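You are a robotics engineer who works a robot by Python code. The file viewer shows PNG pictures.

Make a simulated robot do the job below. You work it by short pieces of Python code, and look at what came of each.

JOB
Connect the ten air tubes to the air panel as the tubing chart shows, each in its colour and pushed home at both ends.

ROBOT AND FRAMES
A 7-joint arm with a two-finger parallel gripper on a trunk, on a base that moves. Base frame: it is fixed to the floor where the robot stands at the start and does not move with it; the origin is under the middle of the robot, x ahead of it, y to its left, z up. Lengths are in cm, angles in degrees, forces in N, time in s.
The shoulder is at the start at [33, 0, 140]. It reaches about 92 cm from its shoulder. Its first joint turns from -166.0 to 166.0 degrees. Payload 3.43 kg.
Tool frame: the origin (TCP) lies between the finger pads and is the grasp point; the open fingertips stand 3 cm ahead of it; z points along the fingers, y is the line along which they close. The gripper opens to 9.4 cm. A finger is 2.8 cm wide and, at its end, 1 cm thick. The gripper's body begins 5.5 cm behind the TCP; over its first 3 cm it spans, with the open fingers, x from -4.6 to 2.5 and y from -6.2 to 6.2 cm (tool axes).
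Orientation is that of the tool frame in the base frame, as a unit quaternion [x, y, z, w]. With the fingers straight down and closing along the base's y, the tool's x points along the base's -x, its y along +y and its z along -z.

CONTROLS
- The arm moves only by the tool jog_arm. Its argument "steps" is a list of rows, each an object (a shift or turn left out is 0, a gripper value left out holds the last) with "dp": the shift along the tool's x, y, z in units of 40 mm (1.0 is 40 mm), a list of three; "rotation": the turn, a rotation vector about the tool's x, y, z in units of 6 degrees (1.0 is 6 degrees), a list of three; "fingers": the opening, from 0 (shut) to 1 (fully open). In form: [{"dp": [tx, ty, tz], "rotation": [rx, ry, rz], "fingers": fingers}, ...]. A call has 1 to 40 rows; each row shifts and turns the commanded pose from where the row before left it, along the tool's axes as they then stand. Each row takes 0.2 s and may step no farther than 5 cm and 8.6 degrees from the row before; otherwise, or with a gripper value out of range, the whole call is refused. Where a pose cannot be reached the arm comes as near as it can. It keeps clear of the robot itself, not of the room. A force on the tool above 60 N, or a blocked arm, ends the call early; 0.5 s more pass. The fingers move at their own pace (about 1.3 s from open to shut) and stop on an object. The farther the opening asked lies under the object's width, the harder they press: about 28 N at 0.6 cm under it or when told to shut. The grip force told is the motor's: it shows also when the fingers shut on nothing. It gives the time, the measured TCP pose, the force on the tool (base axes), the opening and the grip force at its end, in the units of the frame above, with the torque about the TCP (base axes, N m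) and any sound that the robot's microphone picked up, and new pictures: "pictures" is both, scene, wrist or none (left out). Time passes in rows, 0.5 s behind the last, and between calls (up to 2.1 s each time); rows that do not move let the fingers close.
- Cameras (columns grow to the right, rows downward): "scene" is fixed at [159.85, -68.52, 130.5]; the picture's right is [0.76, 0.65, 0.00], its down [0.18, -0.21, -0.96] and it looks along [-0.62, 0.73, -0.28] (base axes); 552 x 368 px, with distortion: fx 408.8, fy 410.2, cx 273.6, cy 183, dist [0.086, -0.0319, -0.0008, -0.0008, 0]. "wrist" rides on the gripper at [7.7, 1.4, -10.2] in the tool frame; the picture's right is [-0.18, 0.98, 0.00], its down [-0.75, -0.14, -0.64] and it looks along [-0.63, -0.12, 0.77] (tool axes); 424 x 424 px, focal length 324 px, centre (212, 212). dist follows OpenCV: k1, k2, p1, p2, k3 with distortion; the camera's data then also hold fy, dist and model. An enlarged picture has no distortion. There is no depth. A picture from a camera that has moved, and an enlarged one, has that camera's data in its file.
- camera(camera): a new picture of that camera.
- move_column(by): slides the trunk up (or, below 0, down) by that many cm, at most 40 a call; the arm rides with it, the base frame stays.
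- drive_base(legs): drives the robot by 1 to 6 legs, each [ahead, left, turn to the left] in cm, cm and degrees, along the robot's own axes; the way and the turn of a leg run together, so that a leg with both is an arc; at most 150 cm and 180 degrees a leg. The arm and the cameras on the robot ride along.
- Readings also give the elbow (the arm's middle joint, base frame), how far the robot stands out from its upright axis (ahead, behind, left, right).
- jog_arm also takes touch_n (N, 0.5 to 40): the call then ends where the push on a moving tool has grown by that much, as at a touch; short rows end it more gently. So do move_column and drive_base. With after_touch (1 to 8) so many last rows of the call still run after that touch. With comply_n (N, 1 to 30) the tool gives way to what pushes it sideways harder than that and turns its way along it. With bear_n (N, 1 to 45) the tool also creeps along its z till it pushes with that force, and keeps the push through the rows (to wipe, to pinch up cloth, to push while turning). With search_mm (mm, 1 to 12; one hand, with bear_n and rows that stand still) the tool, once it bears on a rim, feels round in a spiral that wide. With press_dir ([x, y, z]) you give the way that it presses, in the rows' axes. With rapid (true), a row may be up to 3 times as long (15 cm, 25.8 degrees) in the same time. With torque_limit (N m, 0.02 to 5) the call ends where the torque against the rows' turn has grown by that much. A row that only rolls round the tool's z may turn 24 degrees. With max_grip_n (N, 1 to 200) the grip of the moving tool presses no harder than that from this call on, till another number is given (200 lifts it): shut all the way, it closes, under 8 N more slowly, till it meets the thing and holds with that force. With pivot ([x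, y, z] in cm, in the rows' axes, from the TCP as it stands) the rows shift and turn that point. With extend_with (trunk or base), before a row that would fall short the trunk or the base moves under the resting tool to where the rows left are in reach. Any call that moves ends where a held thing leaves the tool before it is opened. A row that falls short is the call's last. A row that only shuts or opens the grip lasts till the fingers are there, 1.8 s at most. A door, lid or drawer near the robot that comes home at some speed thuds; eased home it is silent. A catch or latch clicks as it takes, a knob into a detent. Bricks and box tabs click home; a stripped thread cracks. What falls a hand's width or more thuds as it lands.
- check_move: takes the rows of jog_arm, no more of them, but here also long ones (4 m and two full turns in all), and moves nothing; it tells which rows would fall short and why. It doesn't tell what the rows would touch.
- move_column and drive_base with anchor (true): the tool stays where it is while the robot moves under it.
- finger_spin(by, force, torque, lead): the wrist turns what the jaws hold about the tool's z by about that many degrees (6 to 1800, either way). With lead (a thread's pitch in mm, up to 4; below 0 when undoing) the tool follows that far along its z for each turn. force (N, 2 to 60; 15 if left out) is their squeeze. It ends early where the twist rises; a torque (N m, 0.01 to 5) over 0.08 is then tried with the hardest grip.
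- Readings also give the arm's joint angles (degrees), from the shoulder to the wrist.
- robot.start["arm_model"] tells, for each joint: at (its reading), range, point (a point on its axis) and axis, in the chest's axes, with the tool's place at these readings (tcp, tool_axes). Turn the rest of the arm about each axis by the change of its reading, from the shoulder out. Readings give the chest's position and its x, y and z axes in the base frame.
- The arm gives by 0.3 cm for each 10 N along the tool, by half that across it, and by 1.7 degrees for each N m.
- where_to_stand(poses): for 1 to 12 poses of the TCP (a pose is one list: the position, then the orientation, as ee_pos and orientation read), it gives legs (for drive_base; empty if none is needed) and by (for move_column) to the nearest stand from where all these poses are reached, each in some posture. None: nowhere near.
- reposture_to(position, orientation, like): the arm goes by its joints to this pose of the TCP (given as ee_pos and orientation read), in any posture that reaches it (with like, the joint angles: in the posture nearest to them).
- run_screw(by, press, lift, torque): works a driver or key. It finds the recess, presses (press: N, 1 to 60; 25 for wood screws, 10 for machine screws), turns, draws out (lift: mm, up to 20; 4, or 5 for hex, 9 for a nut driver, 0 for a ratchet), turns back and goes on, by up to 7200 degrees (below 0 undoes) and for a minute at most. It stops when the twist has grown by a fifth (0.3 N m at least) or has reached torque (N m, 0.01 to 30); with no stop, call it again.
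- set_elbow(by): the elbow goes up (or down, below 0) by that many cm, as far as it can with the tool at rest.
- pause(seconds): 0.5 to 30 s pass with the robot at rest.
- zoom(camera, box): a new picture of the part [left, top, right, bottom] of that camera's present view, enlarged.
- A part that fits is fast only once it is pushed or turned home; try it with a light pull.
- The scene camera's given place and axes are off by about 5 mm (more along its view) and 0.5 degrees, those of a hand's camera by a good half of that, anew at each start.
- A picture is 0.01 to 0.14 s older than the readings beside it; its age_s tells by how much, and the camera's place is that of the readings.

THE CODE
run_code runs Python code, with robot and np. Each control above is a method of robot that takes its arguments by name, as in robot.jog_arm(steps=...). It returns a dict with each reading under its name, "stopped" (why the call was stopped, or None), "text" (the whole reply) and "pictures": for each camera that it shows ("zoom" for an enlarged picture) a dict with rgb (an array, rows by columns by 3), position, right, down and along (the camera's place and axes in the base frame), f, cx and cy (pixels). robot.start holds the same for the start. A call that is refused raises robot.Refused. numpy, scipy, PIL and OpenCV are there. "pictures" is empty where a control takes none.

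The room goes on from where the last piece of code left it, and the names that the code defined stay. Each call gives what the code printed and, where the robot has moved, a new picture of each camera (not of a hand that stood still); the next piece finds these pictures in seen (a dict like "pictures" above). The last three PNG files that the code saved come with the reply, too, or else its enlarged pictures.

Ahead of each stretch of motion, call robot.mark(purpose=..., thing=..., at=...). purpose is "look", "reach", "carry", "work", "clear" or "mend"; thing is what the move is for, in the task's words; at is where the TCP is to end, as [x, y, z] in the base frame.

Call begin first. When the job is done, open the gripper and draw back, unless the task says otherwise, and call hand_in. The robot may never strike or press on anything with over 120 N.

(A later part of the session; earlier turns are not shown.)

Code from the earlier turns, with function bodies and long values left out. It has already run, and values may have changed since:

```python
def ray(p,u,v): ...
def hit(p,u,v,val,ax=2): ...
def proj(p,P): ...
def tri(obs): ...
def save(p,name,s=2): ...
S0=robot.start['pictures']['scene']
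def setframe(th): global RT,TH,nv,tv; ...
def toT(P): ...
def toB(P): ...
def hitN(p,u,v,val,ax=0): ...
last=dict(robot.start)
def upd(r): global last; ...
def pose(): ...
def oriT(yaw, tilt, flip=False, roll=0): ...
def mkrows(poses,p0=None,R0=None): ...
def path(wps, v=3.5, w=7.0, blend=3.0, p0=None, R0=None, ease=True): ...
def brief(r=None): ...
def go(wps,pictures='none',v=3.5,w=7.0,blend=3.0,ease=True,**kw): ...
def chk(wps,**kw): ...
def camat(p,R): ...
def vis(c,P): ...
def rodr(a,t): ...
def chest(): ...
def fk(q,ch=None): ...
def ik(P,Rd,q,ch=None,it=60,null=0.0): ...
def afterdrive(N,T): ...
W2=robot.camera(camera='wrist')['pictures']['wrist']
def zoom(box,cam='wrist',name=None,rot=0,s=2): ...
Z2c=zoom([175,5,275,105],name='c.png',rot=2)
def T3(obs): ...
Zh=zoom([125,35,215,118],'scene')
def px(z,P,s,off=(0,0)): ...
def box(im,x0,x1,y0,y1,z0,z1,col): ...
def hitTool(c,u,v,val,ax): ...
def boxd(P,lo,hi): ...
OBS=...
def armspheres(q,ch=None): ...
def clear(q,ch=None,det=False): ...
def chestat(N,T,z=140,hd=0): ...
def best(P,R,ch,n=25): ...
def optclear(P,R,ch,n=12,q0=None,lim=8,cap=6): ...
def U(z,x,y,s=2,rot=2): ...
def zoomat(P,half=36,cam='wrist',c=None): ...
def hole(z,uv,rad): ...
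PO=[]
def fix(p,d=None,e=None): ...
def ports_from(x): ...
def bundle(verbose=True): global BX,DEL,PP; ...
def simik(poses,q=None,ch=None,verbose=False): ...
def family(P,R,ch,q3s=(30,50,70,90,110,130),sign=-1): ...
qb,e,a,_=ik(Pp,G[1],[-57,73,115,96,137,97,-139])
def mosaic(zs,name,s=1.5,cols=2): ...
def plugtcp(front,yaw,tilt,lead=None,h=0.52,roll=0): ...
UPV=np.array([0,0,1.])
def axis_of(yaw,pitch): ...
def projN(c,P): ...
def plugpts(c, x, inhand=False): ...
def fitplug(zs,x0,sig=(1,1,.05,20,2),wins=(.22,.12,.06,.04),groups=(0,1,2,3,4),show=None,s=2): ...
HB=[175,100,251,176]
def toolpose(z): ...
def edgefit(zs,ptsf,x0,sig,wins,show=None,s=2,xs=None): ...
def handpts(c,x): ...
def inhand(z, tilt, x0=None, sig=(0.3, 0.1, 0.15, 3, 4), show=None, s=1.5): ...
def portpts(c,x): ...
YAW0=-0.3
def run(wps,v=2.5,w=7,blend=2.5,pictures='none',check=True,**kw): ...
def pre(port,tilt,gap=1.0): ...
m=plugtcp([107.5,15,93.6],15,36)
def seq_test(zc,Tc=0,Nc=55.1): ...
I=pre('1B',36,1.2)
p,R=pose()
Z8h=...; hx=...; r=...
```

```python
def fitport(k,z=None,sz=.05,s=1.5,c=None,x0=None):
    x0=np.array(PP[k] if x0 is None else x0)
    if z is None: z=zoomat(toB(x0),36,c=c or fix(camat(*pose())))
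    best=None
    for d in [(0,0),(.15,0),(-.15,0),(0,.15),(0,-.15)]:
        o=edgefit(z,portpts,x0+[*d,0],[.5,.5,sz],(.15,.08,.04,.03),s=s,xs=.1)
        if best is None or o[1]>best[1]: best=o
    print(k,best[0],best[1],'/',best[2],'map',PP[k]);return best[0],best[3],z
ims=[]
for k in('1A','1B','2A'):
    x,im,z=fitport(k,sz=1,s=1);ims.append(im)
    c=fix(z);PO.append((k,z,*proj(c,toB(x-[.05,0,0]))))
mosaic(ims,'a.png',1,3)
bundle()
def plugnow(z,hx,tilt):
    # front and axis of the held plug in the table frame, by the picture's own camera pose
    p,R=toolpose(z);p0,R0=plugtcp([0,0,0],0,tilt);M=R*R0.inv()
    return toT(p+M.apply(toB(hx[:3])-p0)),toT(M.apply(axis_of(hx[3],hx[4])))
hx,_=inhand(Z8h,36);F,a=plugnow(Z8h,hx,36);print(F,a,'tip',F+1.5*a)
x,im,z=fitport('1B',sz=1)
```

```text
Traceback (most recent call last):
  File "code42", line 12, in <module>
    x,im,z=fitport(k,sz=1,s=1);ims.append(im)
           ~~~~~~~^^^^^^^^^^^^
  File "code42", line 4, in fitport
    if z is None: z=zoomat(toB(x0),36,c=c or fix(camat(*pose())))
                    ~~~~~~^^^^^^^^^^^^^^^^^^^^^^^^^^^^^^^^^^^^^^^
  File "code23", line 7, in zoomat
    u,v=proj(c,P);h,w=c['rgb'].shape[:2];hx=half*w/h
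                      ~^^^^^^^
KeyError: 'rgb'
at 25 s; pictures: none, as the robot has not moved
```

```python
def zoomat(P,half=36,cam='wrist',c=None):
    c=c or (fix(camat(*pose())) if cam=='wrist' else S0)
    u,v=proj(c,P);h,w=(424,424) if cam=='wrist' else (368,552);hx=half*w/h
    u=np.clip(u,hx,w-hx);v=np.clip(v,half,h-half)
    return zoom([u-hx,v-half,u+hx,v+half],cam)
ims=[]
for k in('1A','1B','2A'):
    x,im,z=fitport(k,sz=1,s=1);ims.append(im)
    c=fix(z);PO.append((k,z,*proj(c,toB(x-[.05,0,0]))))
mosaic(ims,'a.png',1,3)
bundle()
def plugnow(z,hx,tilt):
    p,R=toolpose(z);p0,R0=plugtcp([0,0,0],0,tilt);M=R*R0.inv()
    return toT(p+M.apply(toB(hx[:3])-p0)),toT(M.apply(axis_of(hx[3],hx[4])))
hx,_=inhand(Z8h,36);F,a=plugnow(Z8h,hx,36);print(F,a,'tip',F+1.5*a)
x,im,z=fitport('1B',sz=1)
```

```text
1A [114.69  18.3   92.74] 52 / 52 map [114.62  18.17  92.95]
1B [114.62  13.63  92.86] 49 / 52 map [114.6   13.56  92.95]
2A [114.6    8.2   92.85] 52 / 52 map [114.58   8.17  92.95]
rms 0.36 DEL [ 0.09 -0.26 -0.19  0.21  0.   -0.12] [0.09 0.08 0.11 0.17 0.14 0.13]
th,Nl,zl,Nu,zu,Ns,Ne [ -0.29 114.54  92.9  114.53 105.92 114.51 114.51] [0.19 0.07 0.12 0.1  0.12 0.19 0.13]
{'P': 25.94, '1A': 18.21, '1B': 13.6, '2A': 8.2, '2B': 3.6, '3A': -1.8, '3B': -6.41, '4A': -11.81, '4B': -16.42, 'V5': -24.62, 'SUP': 30.84, 'LR': 23.06, 'LF': 16.67, 'SR': 10.88, 'SF': 4.48, 'PR': -1.32, 'PF': -7.71, 'CR': -13.52, 'CF': -19.93, 'EJ': -30.12}
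{'b2tip': array([87.57, 30.25, 85.52]), 'b4tip': array([99.2 , 34.74, 85.49]), 'blk2tip': array([106.91,  28.29,  85.46])}
inhand [ 0.05  0.04 -0.03  0.01  1.37] inl 43 / 44 tip [1.55 0.04 0.01]
[111.82  13.63  92.94] [ 1.   -0.    0.02] tip [113.32  13.63  92.97]
1B [114.68  13.62  92.8 ] 51 / 52 map [114.61  13.6   92.9 ]
at 25 s; pictures: a.png
```

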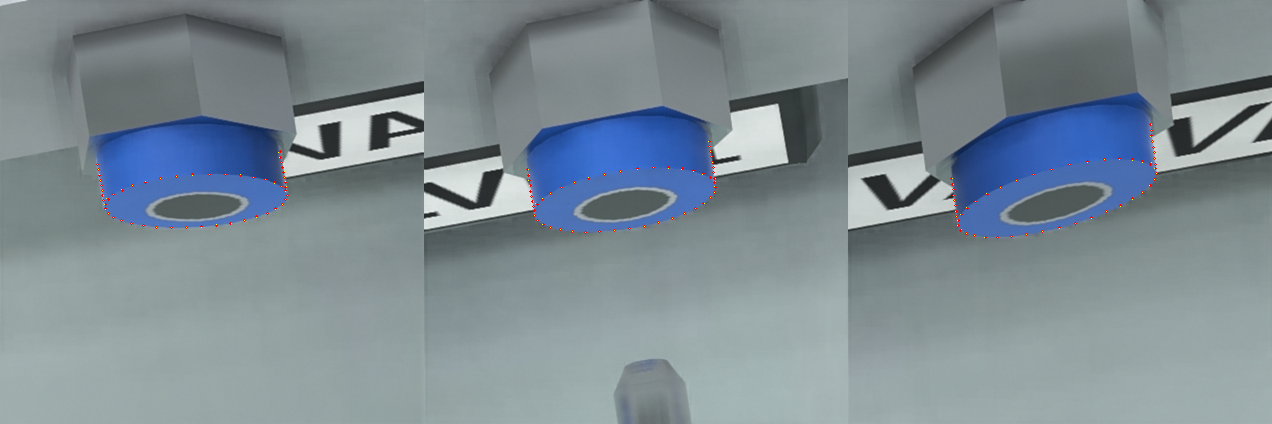

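```python
AXI=toB([np.cos(np.radians(YAW0)),np.sin(np.radians(YAW0)),0])
p,R=pose();tip=F+1.5*a;port=np.array([114.62,13.62,92.87])
lat=toB([0,port[1]-tip[1],port[2]-tip[2]]);gap=port[0]-tip[0];print(lat,gap)
PF0=p+lat+AXI*gap   # TCP with the tip at the port's face
robot.mark(purpose='work',thing='black air tube into VALVE 1 B',at=(PF0+AXI*1.5).tolist())
ps=[(PF0+AXI*d,R,None) for d in (-0.9,-0.5,-0.25,-0.05,0.1,0.25,0.4,0.55,0.7)]
r=upd(robot.jog_arm(steps=mkrows(ps),touch_n=6));brief(r);print(r['text']);print('depth',(pose()[0]-PF0)@AXI,toT(pose()[0]-PF0))
zoom([150,60,270,180],name='a.png')
```

```text
[ 0.   -0.01 -0.1 ] 1.2996591145445677
stopped None | T [111.09  13.66  95.72] | F [-4.51 -0.69  1.8 ] | grip 1.07 28.4 | q [-65.8, 83.8, 121.5, 110.3, 147.3, 45.7, -74.1] | t 27.5
time_s: 27.5
ee_pos: [102.0, 46.08, 95.72]
orientation: [0.941, 0.143, 0.304, -0.045]
contact_force: [-4.1, -2.0, 1.8]
moment: [-0.06, 0.1, -0.05]
grip_width: 1.07
finger_force: 28.4
joint angles: [-65.8, 83.8, 121.5, 110.3, 147.3, 45.7, -74.1]
elbow: [60.1, 52.31, 124.42]
joints allow a turn about the tool's z of: [0.0, -160.0]
trunk travel left (down, up): [-50.2, 10.8]
robot x, y, heading: [20.98, 6.67, 17.1]
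stands out: [91.9, 45.0, 39.8, 34.3]
chest position: [52.61, 16.38, 130.55]
chest axes: [[0.9553, 0.2956, 0.0], [-0.2956, 0.9553, -0.0001], [0.0, 0.0001, 1.0]]
depth 0.6536435194176679 [ 0.65  0.07 -0.03]
at 27 s; pictures: scene, wrist, a.png
```

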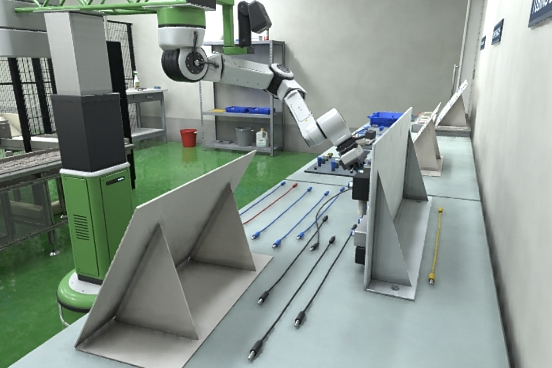

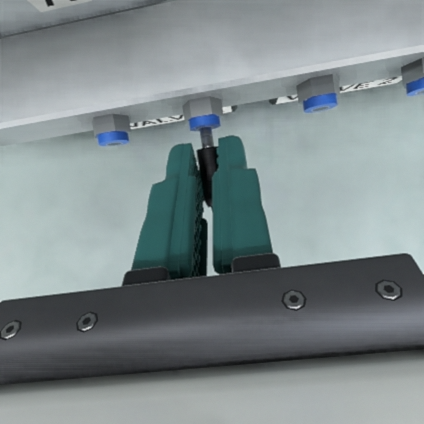

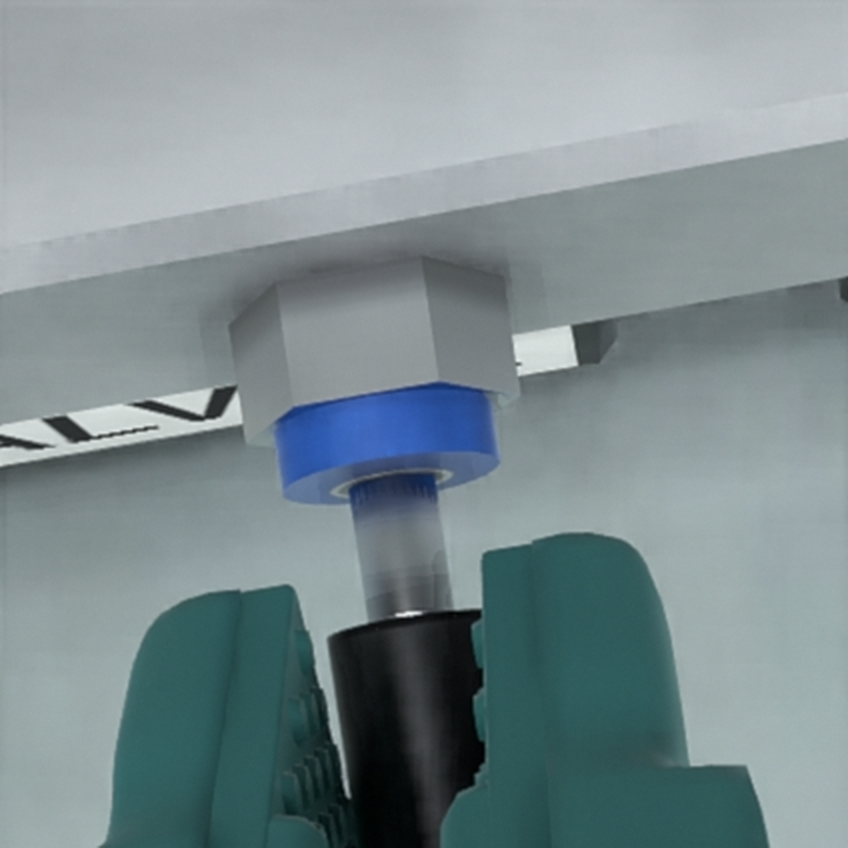

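```python
p,R=pose()
ps=[(p+AXI*d+UPV*0.03,R,None) for d in (.2,.4,.6,.75,.87,.99,1.11,1.23,1.35,1.47)]
r=upd(robot.jog_arm(steps=mkrows(ps),touch_n=22));brief(r);print(r['text']);print('depth',(pose()[0]-PF0)@AXI,toT(pose()[0]-PF0))
Z9=zoom([150,80,270,200],name='a.png')
```

```text
stopped None | T [112.    13.58  95.73] | F [-17.99   1.41   2.6 ] | grip 1.08 28.1 | q [-63.9, 84.4, 121.6, 108.1, 145.3, 44.8, -73.7] | t 29.7
time_s: 29.7
ee_pos: [102.9, 46.27, 95.73]
orientation: [0.943, 0.142, 0.299, -0.044]
contact_force: [-17.6, -4.0, 2.6]
moment: [-0.08, 0.33, -0.02]
grip_width: 1.08
finger_force: 28.1
joint angles: [-63.9, 84.4, 121.6, 108.1, 145.3, 44.8, -73.7]
elbow: [60.92, 52.02, 125.41]
joints allow a turn about the tool's z of: [0.0, -160.0]
trunk travel left (down, up): [-50.2, 10.8]
robot x, y, heading: [20.98, 6.67, 17.1]
stands out: [92.9, 45.1, 39.3, 34.3]
chest position: [52.43, 16.28, 130.64]
chest axes: [[0.9553, 0.2957, 0.0004], [-0.2957, 0.9553, -0.0001], [-0.0004, 0.0, 1.0]]
heard: snap
depth 1.5698684236817264 [ 1.57 -0.02 -0.02]
at 30 s; pictures: scene, wrist, a.png
```

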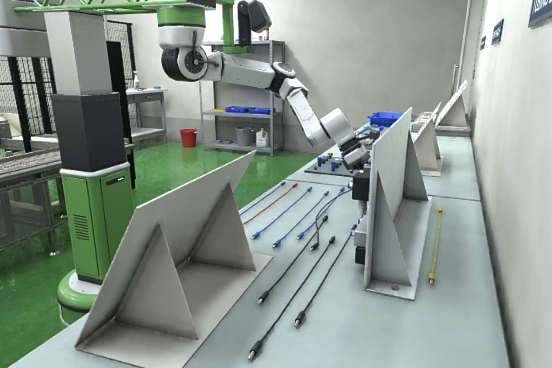

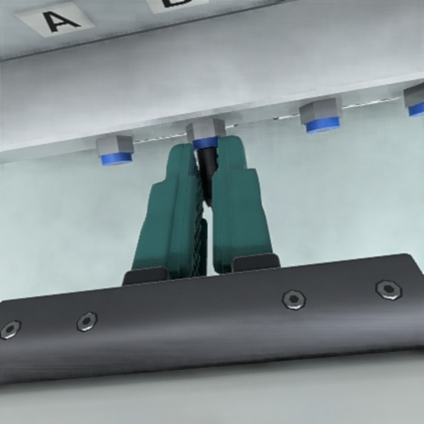

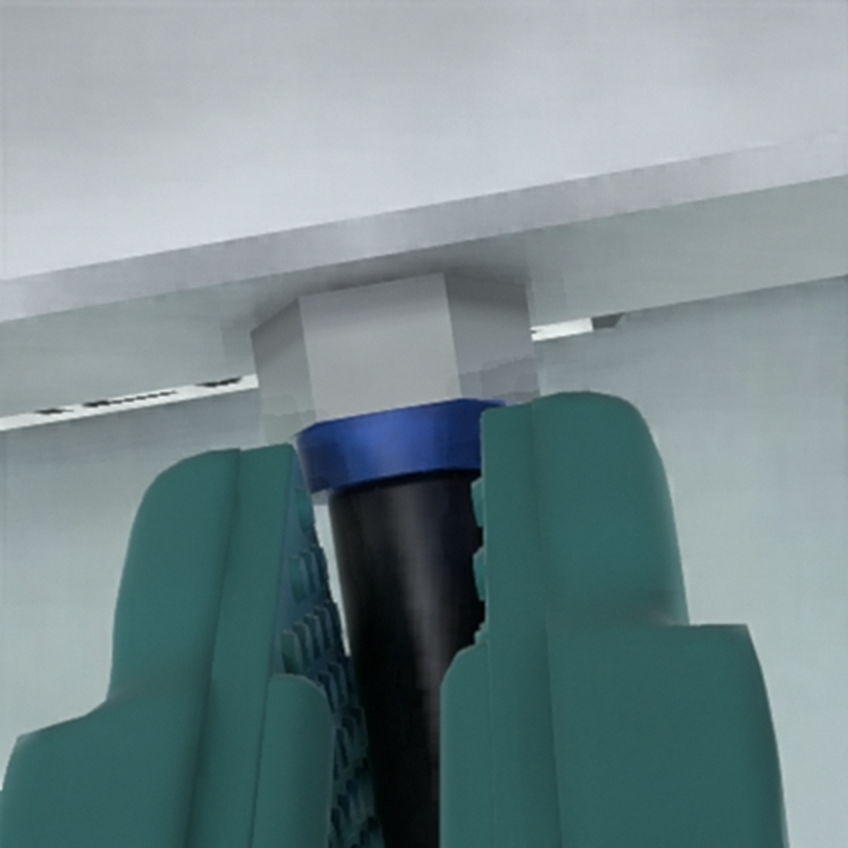

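```python
p,R=pose()
ps=[(p+AXI*d,R,None) for d in (-.35,-.6,-.72,-.72,-.72)]
r=upd(robot.jog_arm(steps=mkrows(ps)));brief(r);print([l for l in r['text'].split('\n') if 'heard' in l or 'mean' in l]);print('depth',(pose()[0]-PF0)@AXI,toT(pose()[0]-PF0))
Z9=zoom([150,80,270,200],name='a.png');print(r.keys())
```

```text
stopped None | T [111.96  13.58  95.69] | F [ 1.84  1.21 -0.4 ] | grip 1.07 28.0 | q [-64.6, 83.7, 121.4, 108.4, 146.9, 45.0, -74.0] | t 30.8
['mean force: [1.23, 1.11, 0.72]']
depth 1.5286925163959701 [ 1.53 -0.02 -0.06]
dict_keys(['stopped', 'text', 'time_s', 'ee_pos', 'orientation', 'contact_force', 'mean force', 'moment', 'grip_width', 'finger_force', 'joint angles', 'elbow', "joints allow a turn about the tool's z of", 'trunk travel left (down, up)', 'robot x, y, heading', 'stands out', 'chest position', 'chest axes', 'pictures'])
at 31 s; pictures: scene, wrist, a.png
```

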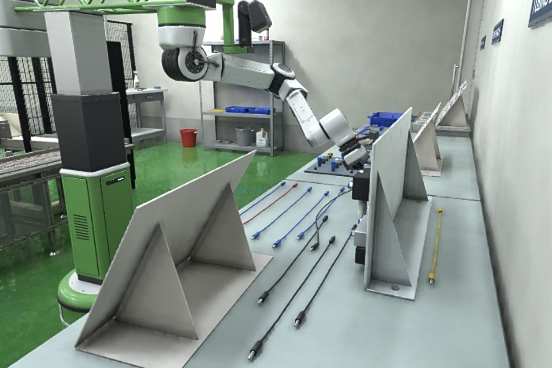

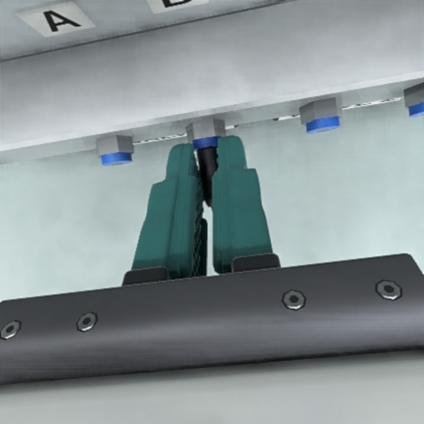

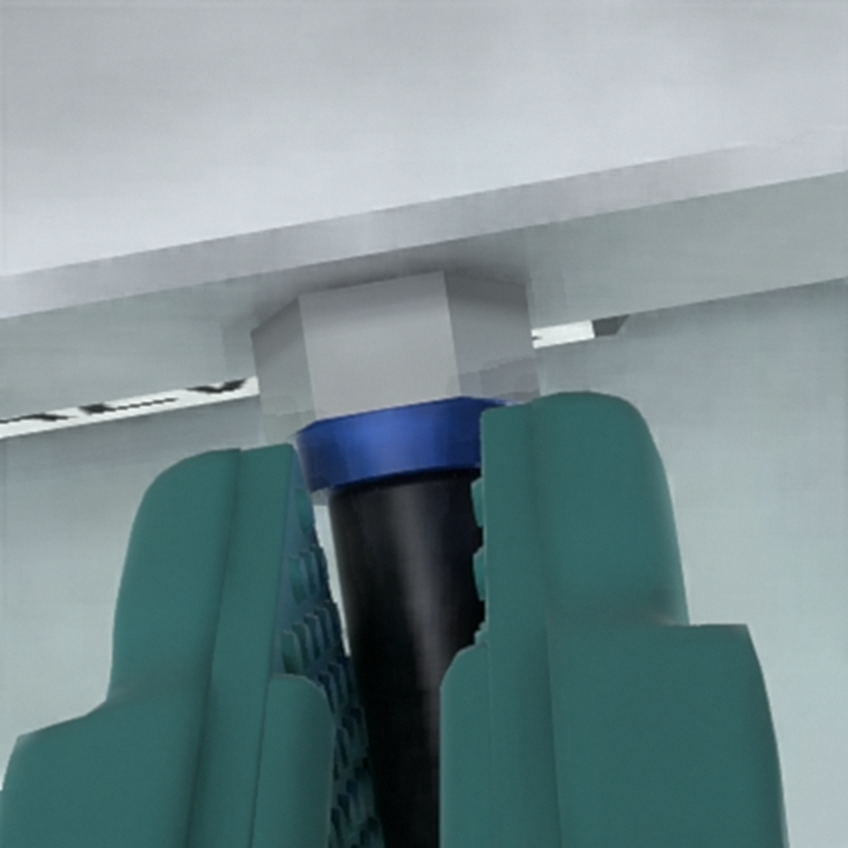

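```python
OPEN=0.28
def heard(r): return [l for l in r['text'].split('\n') if 'heard' in l]
def doposes(ps,check=True,sim=True,**kw):
    if sim: simik(ps)
    if check:
        c=robot.check_move(steps=mkrows(ps if len(ps)<=40 else ps[1::2][:39]+ps[-1:]))
        if 'every row' not in c['text']: print(c['text']);return None
    rows=mkrows(ps)
    while rows:
        ch_,rows=rows[:40],rows[40:]
        r=upd(robot.jog_arm(steps=ch_,**kw))
        if heard(r): print(heard(r))
        if r['stopped']: break
    brief(r);return r
def leave(wps,back=4.0,v=3.0,f=OPEN,**kw):
    p,R=pose();out=p+R.apply([0,0,-back])+UPV*1.0
    return doposes([(p,R,f)]+path([(out,R,f)]+wps,v=v,blend=2.5),**kw)
def seeplug(x0,show='a.png',half=45,sig=(1,1,.05,20,2),scan=True):
    x0=np.array(x0,float);z=zoomat(toB(x0[:3])-axis_of(x0[3],0)*0.7,half);best=None
    def pf(c,x):
        A,B,g=plugpts(c,x);return A,B,np.ones(len(A),bool)
    a=toT(axis_of(x0[3],0));b=np.array([-a[1],a[0],0])
    for d in ([(i,j) for i in(-.4,0,.4) for j in(-.3,0,.3)] if scan else [(0,0)]):
        xi=x0.copy();xi[:3]+=a*d[0]+b*d[1]
        o=edgefit(z,pf,xi,sig,(.25,.14,.07,.04),s=1.5,xs=[.1,.1,.1,2,2])
        if best is None or o[1]>best[1]: best=o
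    print('plug',best[0].round(2),best[1],'/',best[2])
    if show: save(best[3],show,1)
    return best[0]
fr=[99.15,33.24,85.62];G=plugtcp(fr,89,36)
robot.mark(purpose='reach',thing='blue air tube',at=G[0].tolist())
r=leave([(G[0]+UPV*9+toB([2,-4,0]),oriT(70,36,True),OPEN),(G[0]+UPV*4,G[1],OPEN)])
if r: x=seeplug([*fr,89,0]);zoom([250,150,400,280],'scene','c.png')
```

```text
worst ('hand-cyl', np.float64(0.2)) err 0.02 qend [ -73.   71.  114.  105.  143.   97. -131.] qmin [ -73.   71.  114.  105.  143.   45. -131.] qmax [-65.  87. 121. 119. 150.  97. -74.] elbow [ 69.  32. 117.]
stopped None | T [99.14 30.44 92.1 ] | F [0.85 0.05 0.3 ] | grip 2.65 0.1 | q [-73.0, 70.9, 114.0, 104.8, 143.1, 96.7, -131.0] | t 35.7
plug [98.88 33.11 85.55 89.74  0.06] 73 / 75
at 36 s; pictures: scene, wrist, a.png, c.png
```

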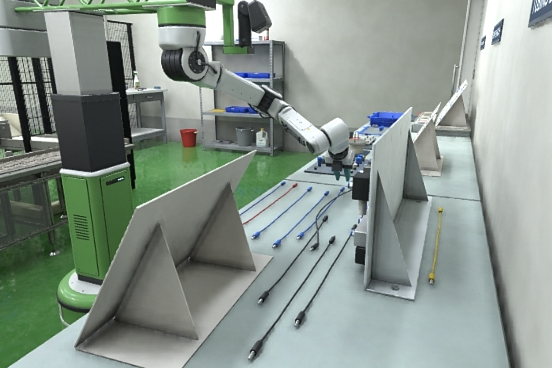

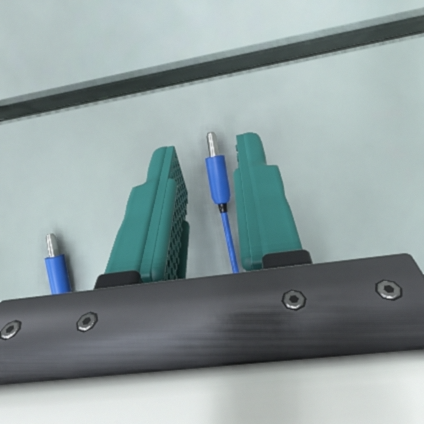

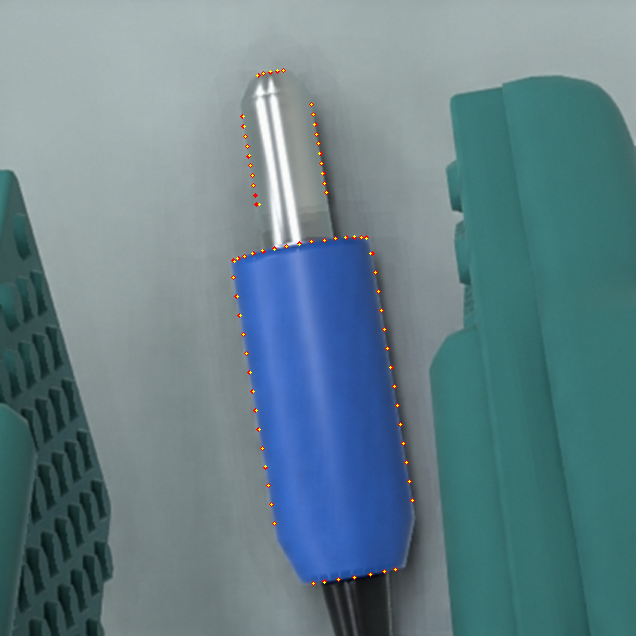

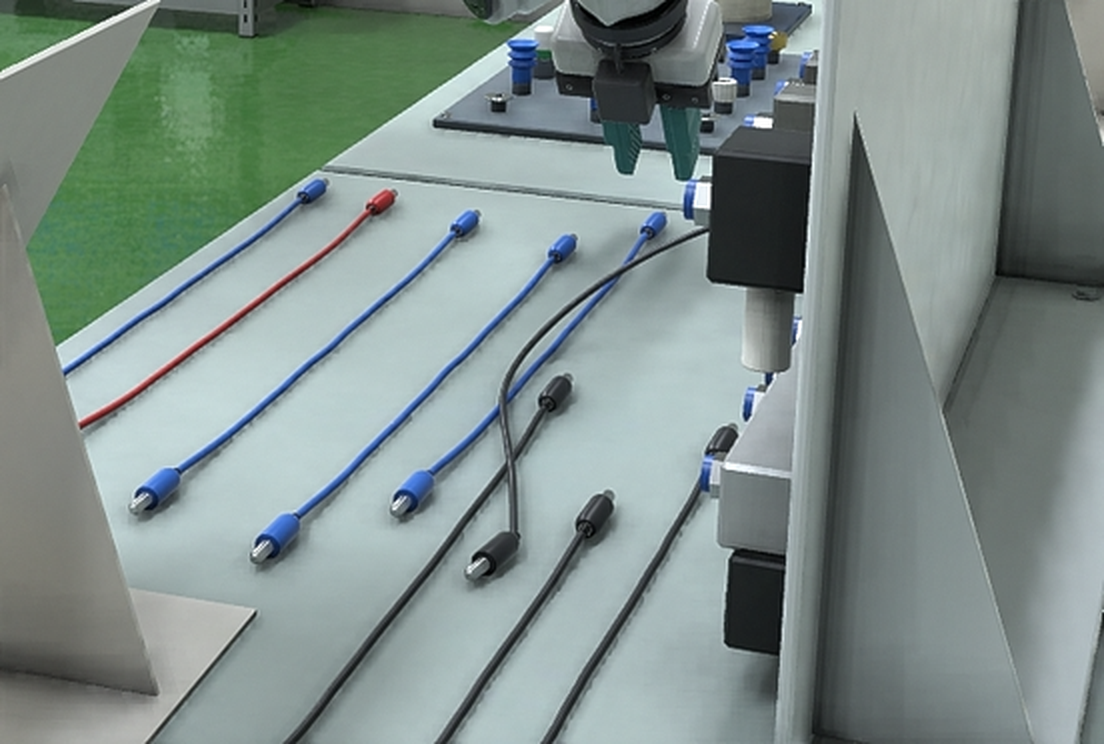

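```python
def grasp(x,tilt,z=85.62,roll=0,dyaw=0,via=None,**kw):
    G=plugtcp([x[0],x[1],z],x[3]+dyaw,tilt,roll=roll,**kw);p,R=pose();hgt=p[2]-G[0][2]
    w=(via or [])+[(G[0]+UPV*min(2.2,hgt*.6),G[1],None),(G[0],G[1],None)]
    ps=path(w,v=1.3,blend=.8)
    r=doposes(ps+[(G[0],G[1],None)],sim=False)
    if r is None or r['stopped']: return None
    if last['contact_force'][2]>5: print('pressing on something');return None
    p,R=pose();r=upd(robot.jog_arm(steps=[{'fingers':0.0}]));brief(r)
    ok=0.95<last['grip_width']<1.25 and last['finger_force']>20
    print('grasp ok' if ok else 'GRASP BAD',toT(G[0]));return ok
def align(port,tilt,show='a.png',x0=None):
    global hx,F,AA,PT,Zh
    Zh=zoom(HB if tilt>28 else HB2);hx,im1=inhand(Zh,tilt,x0=x0);F,AA=plugnow(Zh,hx,tilt)
    PT,im2,z=fitport(port,sz=.1)
    tip=F+1.5*AA;print('tip',tip,'axis yaw/pitch',np.degrees(np.arctan2(AA[1],AA[0])).round(1),np.degrees(np.arcsin(AA[2])).round(1),'port-tip',PT-tip)
    mosaic([im1,im2],show,1)
HB2=[175,90,251,166]
robot.mark(purpose='reach',thing='blue air tube',at=plugtcp(x[:3],x[3],36)[0].tolist())
if grasp(x,36):
    I=pre('1A',36);p,R=pose()
    robot.mark(purpose='carry',thing='blue air tube to VALVE 1 A',at=I[0].tolist())
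    m=plugtcp([107.5,20,93.6],15,36)
    r=doposes(path([(p+UPV*4,R,None),(*m,None),(*I,None)],v=2.5,blend=2.5))
    if r: align('1A',36);zoom([250,150,400,280],'scene','c.png')
```

```text
stopped None | T [98.77 30.59 88.45] | F [ 0.41 -0.02  0.  ] | grip 2.65 0.1 | q [-72.1, 67.9, 116.5, 100.3, 145.5, 93.8, -132.2] | t 37.1
stopped None | T [98.73 30.55 88.49] | F [-0.14  0.57  0.3 ] | grip 1.0 28.1 | q [-72.1, 67.8, 116.3, 100.2, 145.3, 94.2, -132.5] | t 38.1
grasp ok [98.87 30.41 88.35]
worst ('hand-cyl', np.float64(2.7)) err 0.03 qend [-70.  88. 126. 110. 149.  38. -75.] qmin [ -76.   68.  115.  102.  144.   38. -132.] qmax [-70.  88. 126. 119. 155.  96. -75.] elbow [ 71.  34. 127.]
stopped None | T [109.49  18.13  95.65] | F [ 0.61 -0.4  -0.4 ] | grip 1.0 27.8 | q [-71.7, 83.3, 121.3, 110.3, 146.0, 42.8, -67.6] | t 41.9
inhand [-0.02  0.05 -0.23  0.77  0.64] inl 43 / 44 tip [ 1.48  0.07 -0.21]
1A [114.84  18.16  92.85] 51 / 52 map [114.64  18.21  92.9 ]
tip [113.67  18.04  92.62] axis yaw/pitch 0.3 0.5 port-tip [1.17 0.11 0.23]
at 42 s; pictures: scene, wrist, a.png, c.png
```

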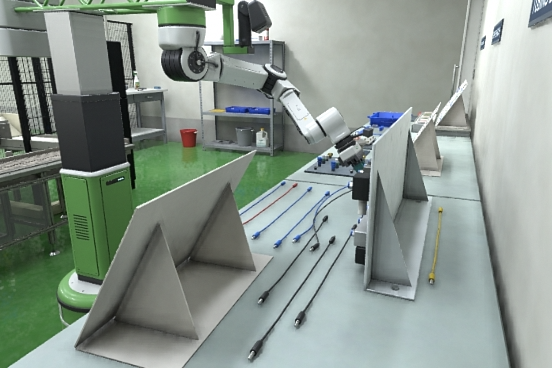

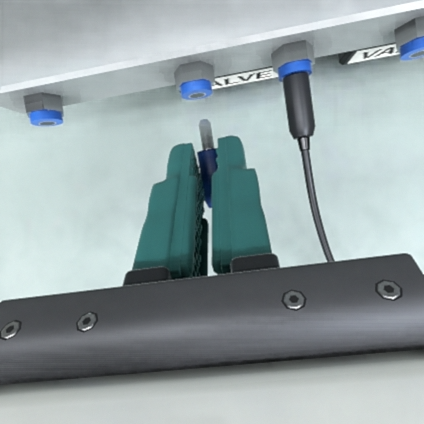

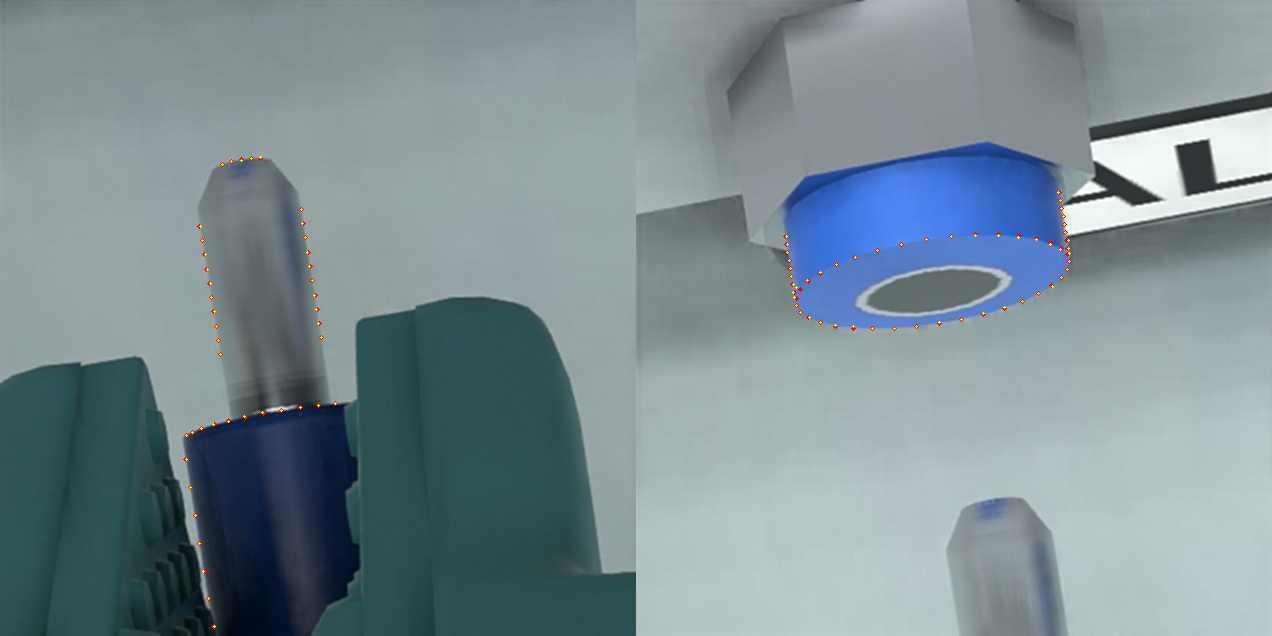

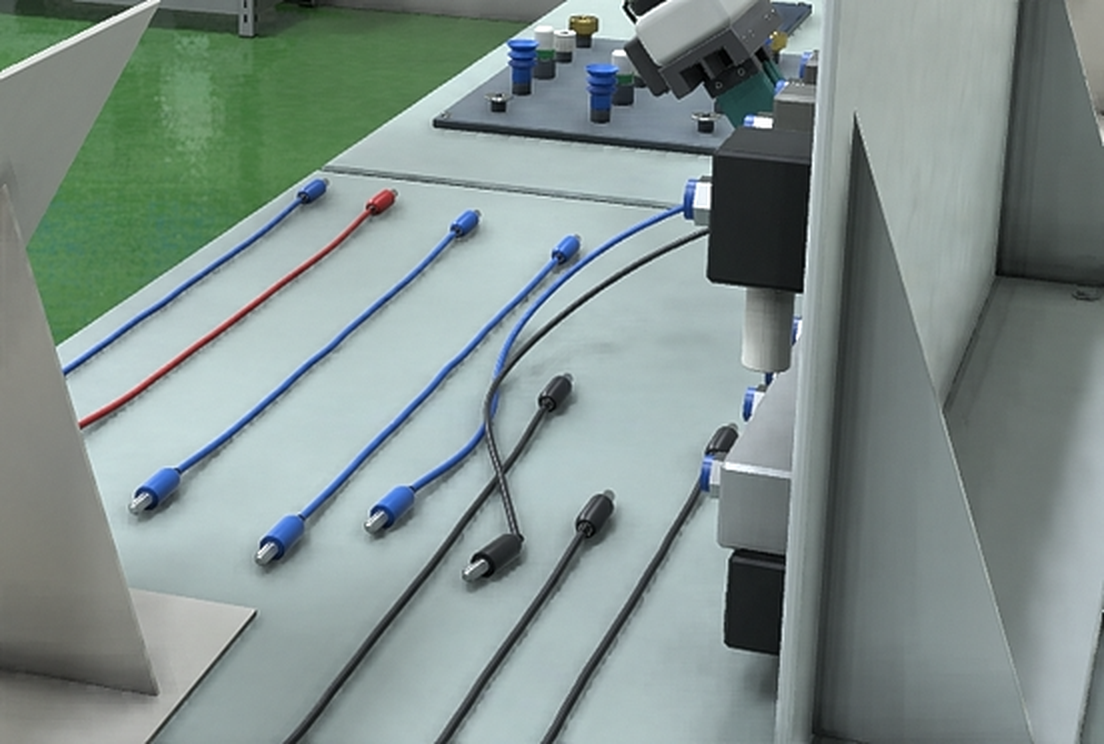

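```python
LOG=[]
def insert(port,what,dz=0.04,touch=16,turn=False):
    global PF0
    p,R=pose();tip=F+1.5*AA;d=PT-tip
    PF0=p+toB([0,d[1],d[2]+dz])+AXI*d[0]
    robot.mark(purpose='work',thing=what,at=(PF0+AXI*1.5).tolist())
    ds=[s for s in (-0.75,-0.4) if s>-d[0]+.1]+[-0.15,0.05,0.25,0.5,0.8,1.1,1.35,1.55,1.75,1.95]
    ps=[(PF0+AXI*s,R,None) for s in ds]
    r=upd(robot.jog_arm(steps=mkrows(ps),touch_n=touch));brief(r)
    dep=(pose()[0]-PF0)@AXI;ok=any('snap' in h for h in heard(r))
    print(port,heard(r),'depth',round(dep,2),toT(pose()[0]-PF0),'M',last['moment']);LOG.append((port,ok,round(dep,2)))
    return ok
def leave(wps,back=4.0,v=3.0,f=OPEN,**kw):
    p,R=pose();comp=max(0,-np.array(last['contact_force'])@AXI)*0.032
    out=p+R.apply([0,0,-back])+UPV*1.0
    ps=path([(out,R,f)]+wps,v=v,blend=2.5);simik(ps)
    c=robot.check_move(steps=mkrows(ps if len(ps)<=40 else ps[1::2][:39]+ps[-1:]))
    if 'every row' not in c['text']: print(c['text']);return None
    rows=[{'dp':(R.inv().apply(-AXI*comp)/4).tolist()},{'fingers':f}]+mkrows(ps)
    while rows:
        ch_,rows=rows[:40],rows[40:];r=upd(robot.jog_arm(steps=ch_,**kw))
        if heard(r): print(heard(r))
        if r['stopped']: break
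    brief(r);return r
ok=insert('1A','blue air tube into VALVE 1 A')
zoom([150,80,270,200],name='a.png')
```

```text
stopped None | T [112.23  18.27  95.89] | F [-13.17   0.75   3.2 ] | grip 1.0 28.2 | q [-67.8, 84.1, 120.0, 105.5, 141.1, 41.8, -65.5] | t 44.6
1A ['heard: snap'] depth 1.57 [ 1.57  0.03 -0.03] M [-0.1, 0.33, 0.07]
at 45 s; pictures: scene, wrist, a.png
```

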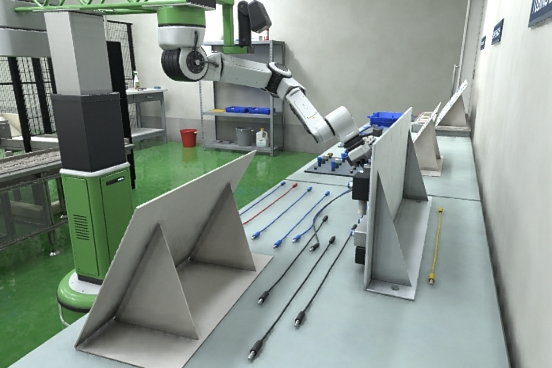

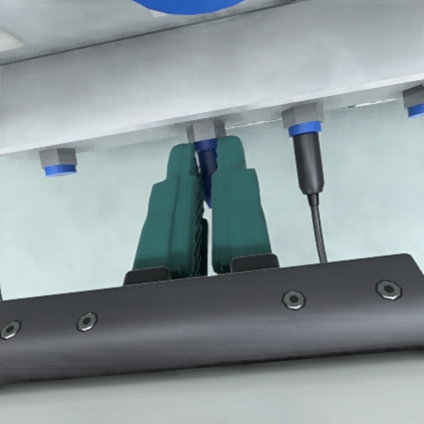

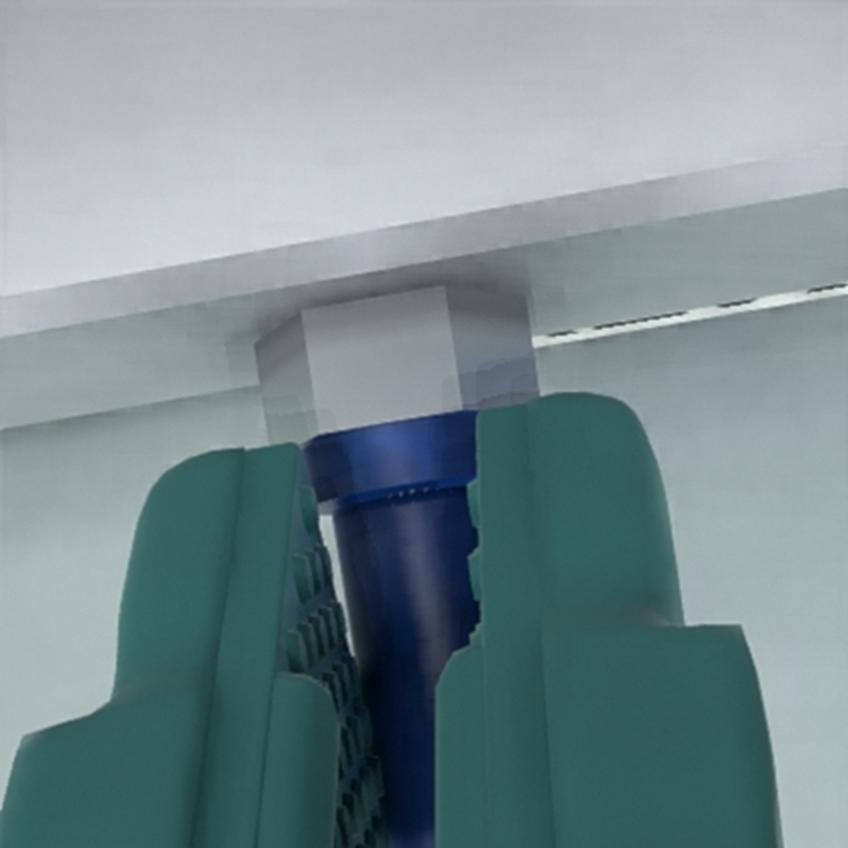

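```python
c=fix(W2);print('chart corner',hitN(c,156,182,111.5,2),hitN(c,141,0,98,2), 'foot',hitN(c,153,30,85.3,2))
for k in list(OBS):
    if k.startswith('chart'): del OBS[k]
for j in range(9):
    OBS['chart%d'%j]=([79+15*j/9,-73,85+26.8*j/9],[80+15*(j+1)/9,-30,85+26.8*(j+1)/9+.3])
for j in range(4): OBS['chartg%d'%j]=([84,-69,85],[96.8-1.4*j,-33.5,85+5.6*(j+1)])
z=fix(Z2c);a_,b_=[toT(hit(*U(z,*xy),85.62)) for xy in[(257,173),(386,171)]];print(a_,b_)
fr=a_;yw=np.degrees(np.arctan2(*(a_-b_)[1::-1]));print(yw)
G=plugtcp(fr,yw,36)
robot.mark(purpose='reach',thing='black air tube',at=G[0].tolist())
r=leave([(toB([105.5,2,100.5]),oriT(50,33,True),OPEN),(G[0]+UPV*8+toB([-1,3,0]),oriT(yw-3,36,True),OPEN),(G[0]+UPV*4,G[1],OPEN)])
if r: x=seeplug([*fr,yw,0]);zoom([250,150,400,280],'scene','c.png')
```

```text
chart corner [ 92.35 -28.49 111.5 ] [ 82.21 -28.68  98.  ] foot [ 96.28 -28.4   85.3 ]
[107.25 -12.86  85.62] [107.27 -15.66  85.62]
90.39103841799141
worst ('arm-chart8', np.float64(0.7)) err 0.04 qend [  -8.   69.  100.   79.  118.  112. -165.] qmin [ -71.   69.  100.   79.  118.   42. -165.] qmax [ -8.  87. 120. 122. 145. 115. -66.] elbow [ 90.   1. 117.]
stopped None | T [107.1  -15.53  91.94] | F [ 0.03 -1.26  0.  ] | grip 2.57 0.2 | q [-5.8, 77.5, 112.4, 80.3, 106.9, 101.8, -169.9] | t 49.4
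plug [107.4  -12.75  85.55  89.72  -0.05] 64 / 75
at 49 s; pictures: scene, wrist, a.png, c.png
```

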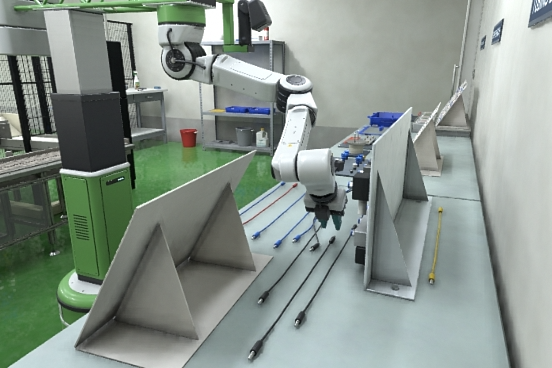

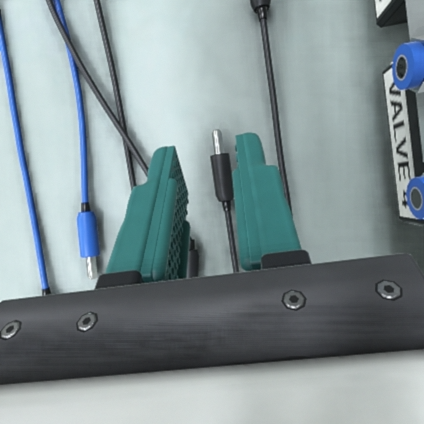

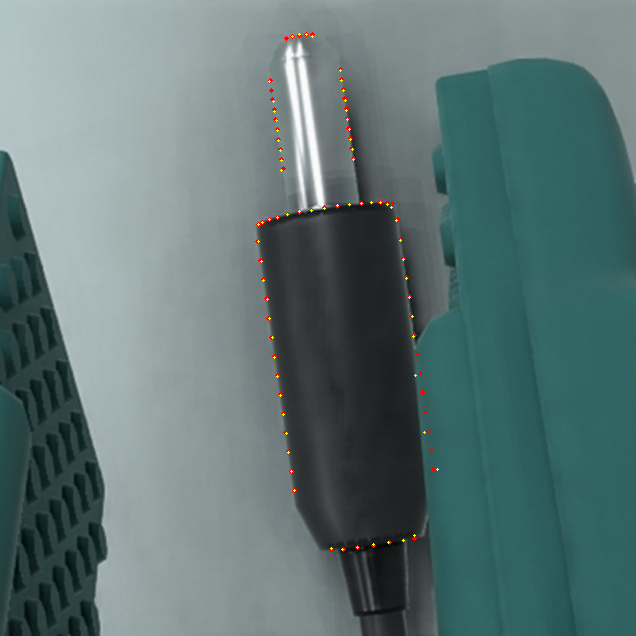

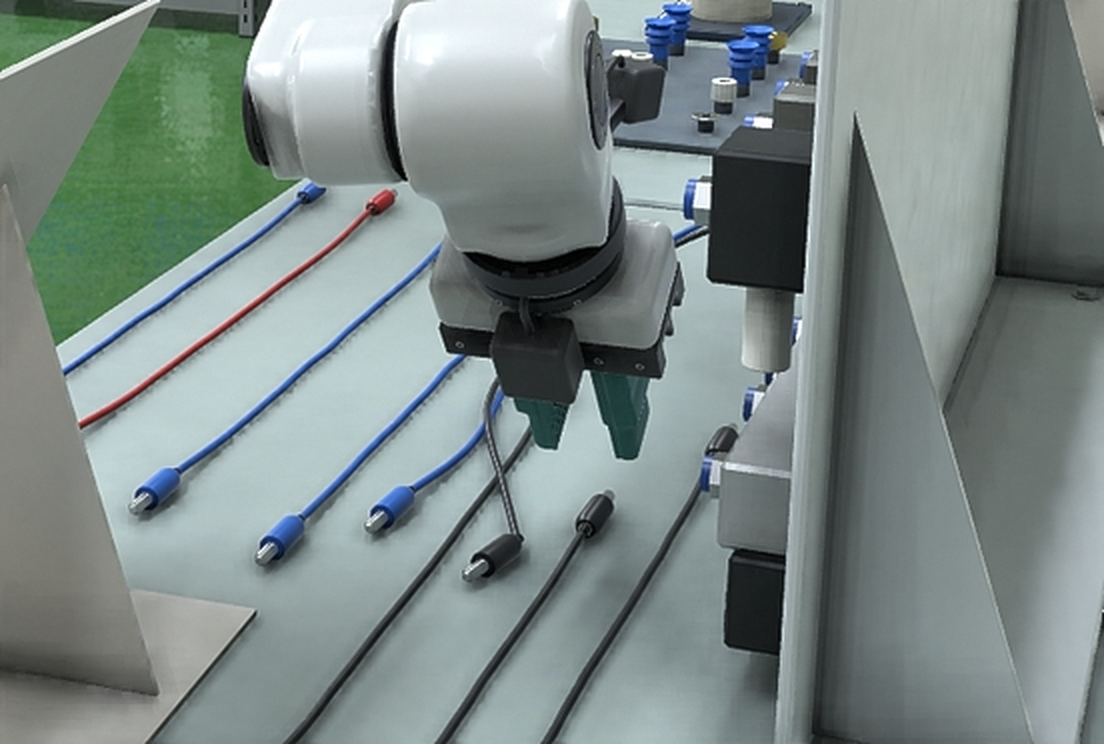

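```python
print(T3([(fix(W2),156,182),(S0,256.3,150.8)]))
for j in range(9): OBS['chart%d'%j][1][1]=-28.3
for j in range(4): OBS['chartg%d'%j][1][1]=-32
print(clear(last['joint angles'],None,True));G=plugtcp(x[:3],x[3],36);simik([(G[0],G[1],None)])
S,_,_=armspheres(last['joint angles']);print(S[6:16])
```

```text
(array([ 91.8 , -28.67, 111.25]), [0.5, 0.5])
('arm-chart8', np.float64(0.3))
worst ('arm-chart8', np.float64(1.3)) err 0.0 qend [  -4.   74.  114.   74.  108.   98. -167.] qmin [  -4.   74.  114.   74.  108.   98. -167.] qmax [  -4.   74.  114.   74.  108.   98. -167.] elbow [ 90.  -1. 120.]
[[ 91.09  -0.07 121.7    5.  ]
 [ 92.42  -4.16 119.73   5.  ]
 [ 93.75  -8.25 117.75   5.  ]
 [ 95.07 -12.33 115.77   5.  ]
 [ 96.4  -16.42 113.8    5.  ]
 [ 97.73 -20.51 111.82   5.  ]
 [ 99.06 -24.6  109.84   5.  ]
 [100.38 -28.69 107.87   5.  ]
 [100.38 -28.69 107.87   5.2 ]
 [106.74 -27.8  108.63   5.2 ]]
at 49 s; pictures: none, as the robot has not moved
```

```python
for j in range(9): OBS['chart%d'%j]=([77.5+15*j/9,-72,85+26.6*j/9],[78.2+15*(j+1)/9,-28.3,85+26.6*(j+1)/9+.3])
robot.mark(purpose='reach',thing='black air tube',at=G[0].tolist())
if grasp(x,36):
    I=pre('2A',36);p,R=pose()
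    robot.mark(purpose='carry',thing='black air tube to VALVE 2 A',at=I[0].tolist())
    m0=plugtcp([107,-8,90.5],88,36);m=plugtcp([106.5,8,94],30,36)
    r=doposes(path([(p+UPV*2.5,R,None),(*m0,None),(*m,None),(*I,None)],v=2.5,blend=2.5))
    if r: align('2A',36);zoom([250,150,400,280],'scene','c.png')
```

```text
stopped None | T [107.36 -15.46  88.47] | F [-0.38  0.12  0.  ] | grip 2.57 0.1 | q [-3.7, 74.3, 113.7, 74.0, 107.8, 98.4, -167.3] | t 51.0
stopped None | T [107.3  -15.49  88.6 ] | F [-0.27 -0.54  0.  ] | grip 1.05 28.3 | q [-3.7, 74.4, 113.7, 74.0, 107.7, 98.5, -167.3] | t 52.0
grasp ok [107.39 -15.45  88.35]
worst ('arm-cyl', np.float64(1.8)) err 0.02 qend [ -52.   99.  140.  113.  162.   38. -110.] qmin [ -52.   75.  113.   76.  107.   38. -168.] qmax [  -5.   99.  140.  124.  162.  101. -110.] elbow [ 80.  27. 134.]
stopped None | T [109.51   8.28  95.53] | F [ 0.13  0.07 -0.4 ] | grip 1.05 28.0 | q [-61.9, 83.9, 124.0, 115.0, 153.1, 50.6, -83.7] | t 56.6
inhand [ 0.14  0.04 -0.33 -0.09  1.01] inl 44 / 44 tip [ 1.64  0.04 -0.3 ]
2A [114.61   8.16  92.77] 52 / 52 map [114.59   8.2   92.9 ]
tip [113.65   8.11  92.42] axis yaw/pitch -0.5 1.1 port-tip [0.96 0.05 0.35]
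at 57 s; pictures: scene, wrist, a.png, c.png
```

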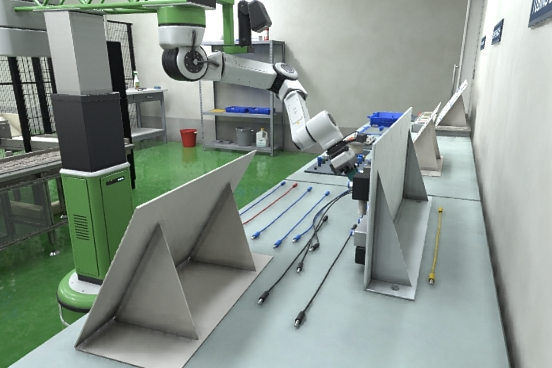

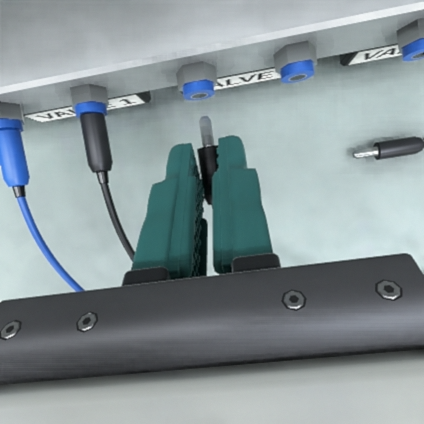

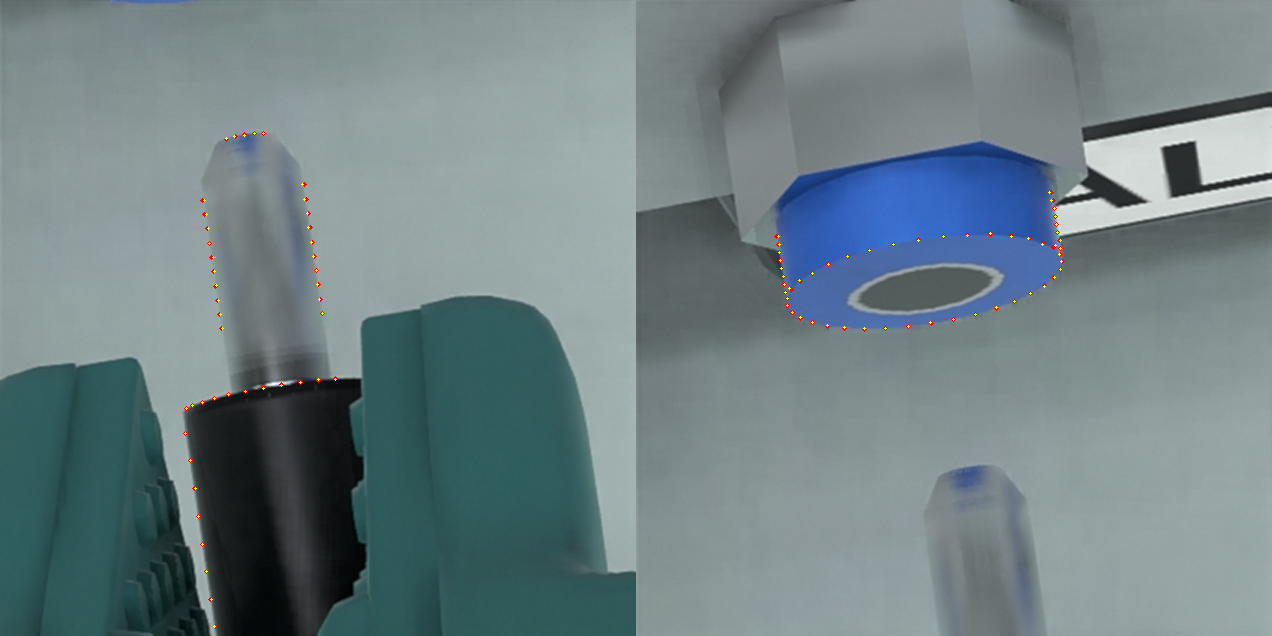

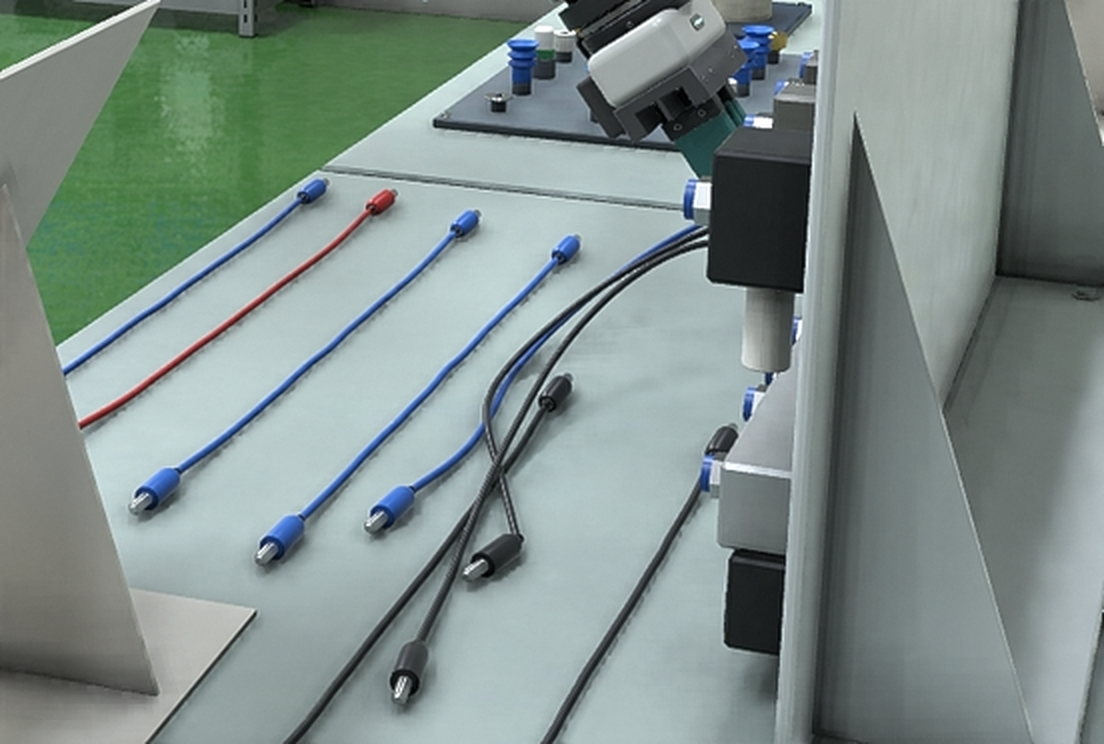

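```python
ok=insert('2A','black air tube into VALVE 2 A')
zoom([150,80,270,200],name='a.png')
```

```text
stopped None | T [112.02   8.17  95.93] | F [-11.45   1.58   1.4 ] | grip 1.05 27.6 | q [-58.8, 84.7, 122.4, 110.7, 148.3, 49.1, -81.3] | t 59.4
2A ['heard: snap'] depth 1.55 [ 1.55 -0.16  0.01] M [-0.08, 0.29, -0.01]
at 59 s; pictures: scene, wrist, a.png
```

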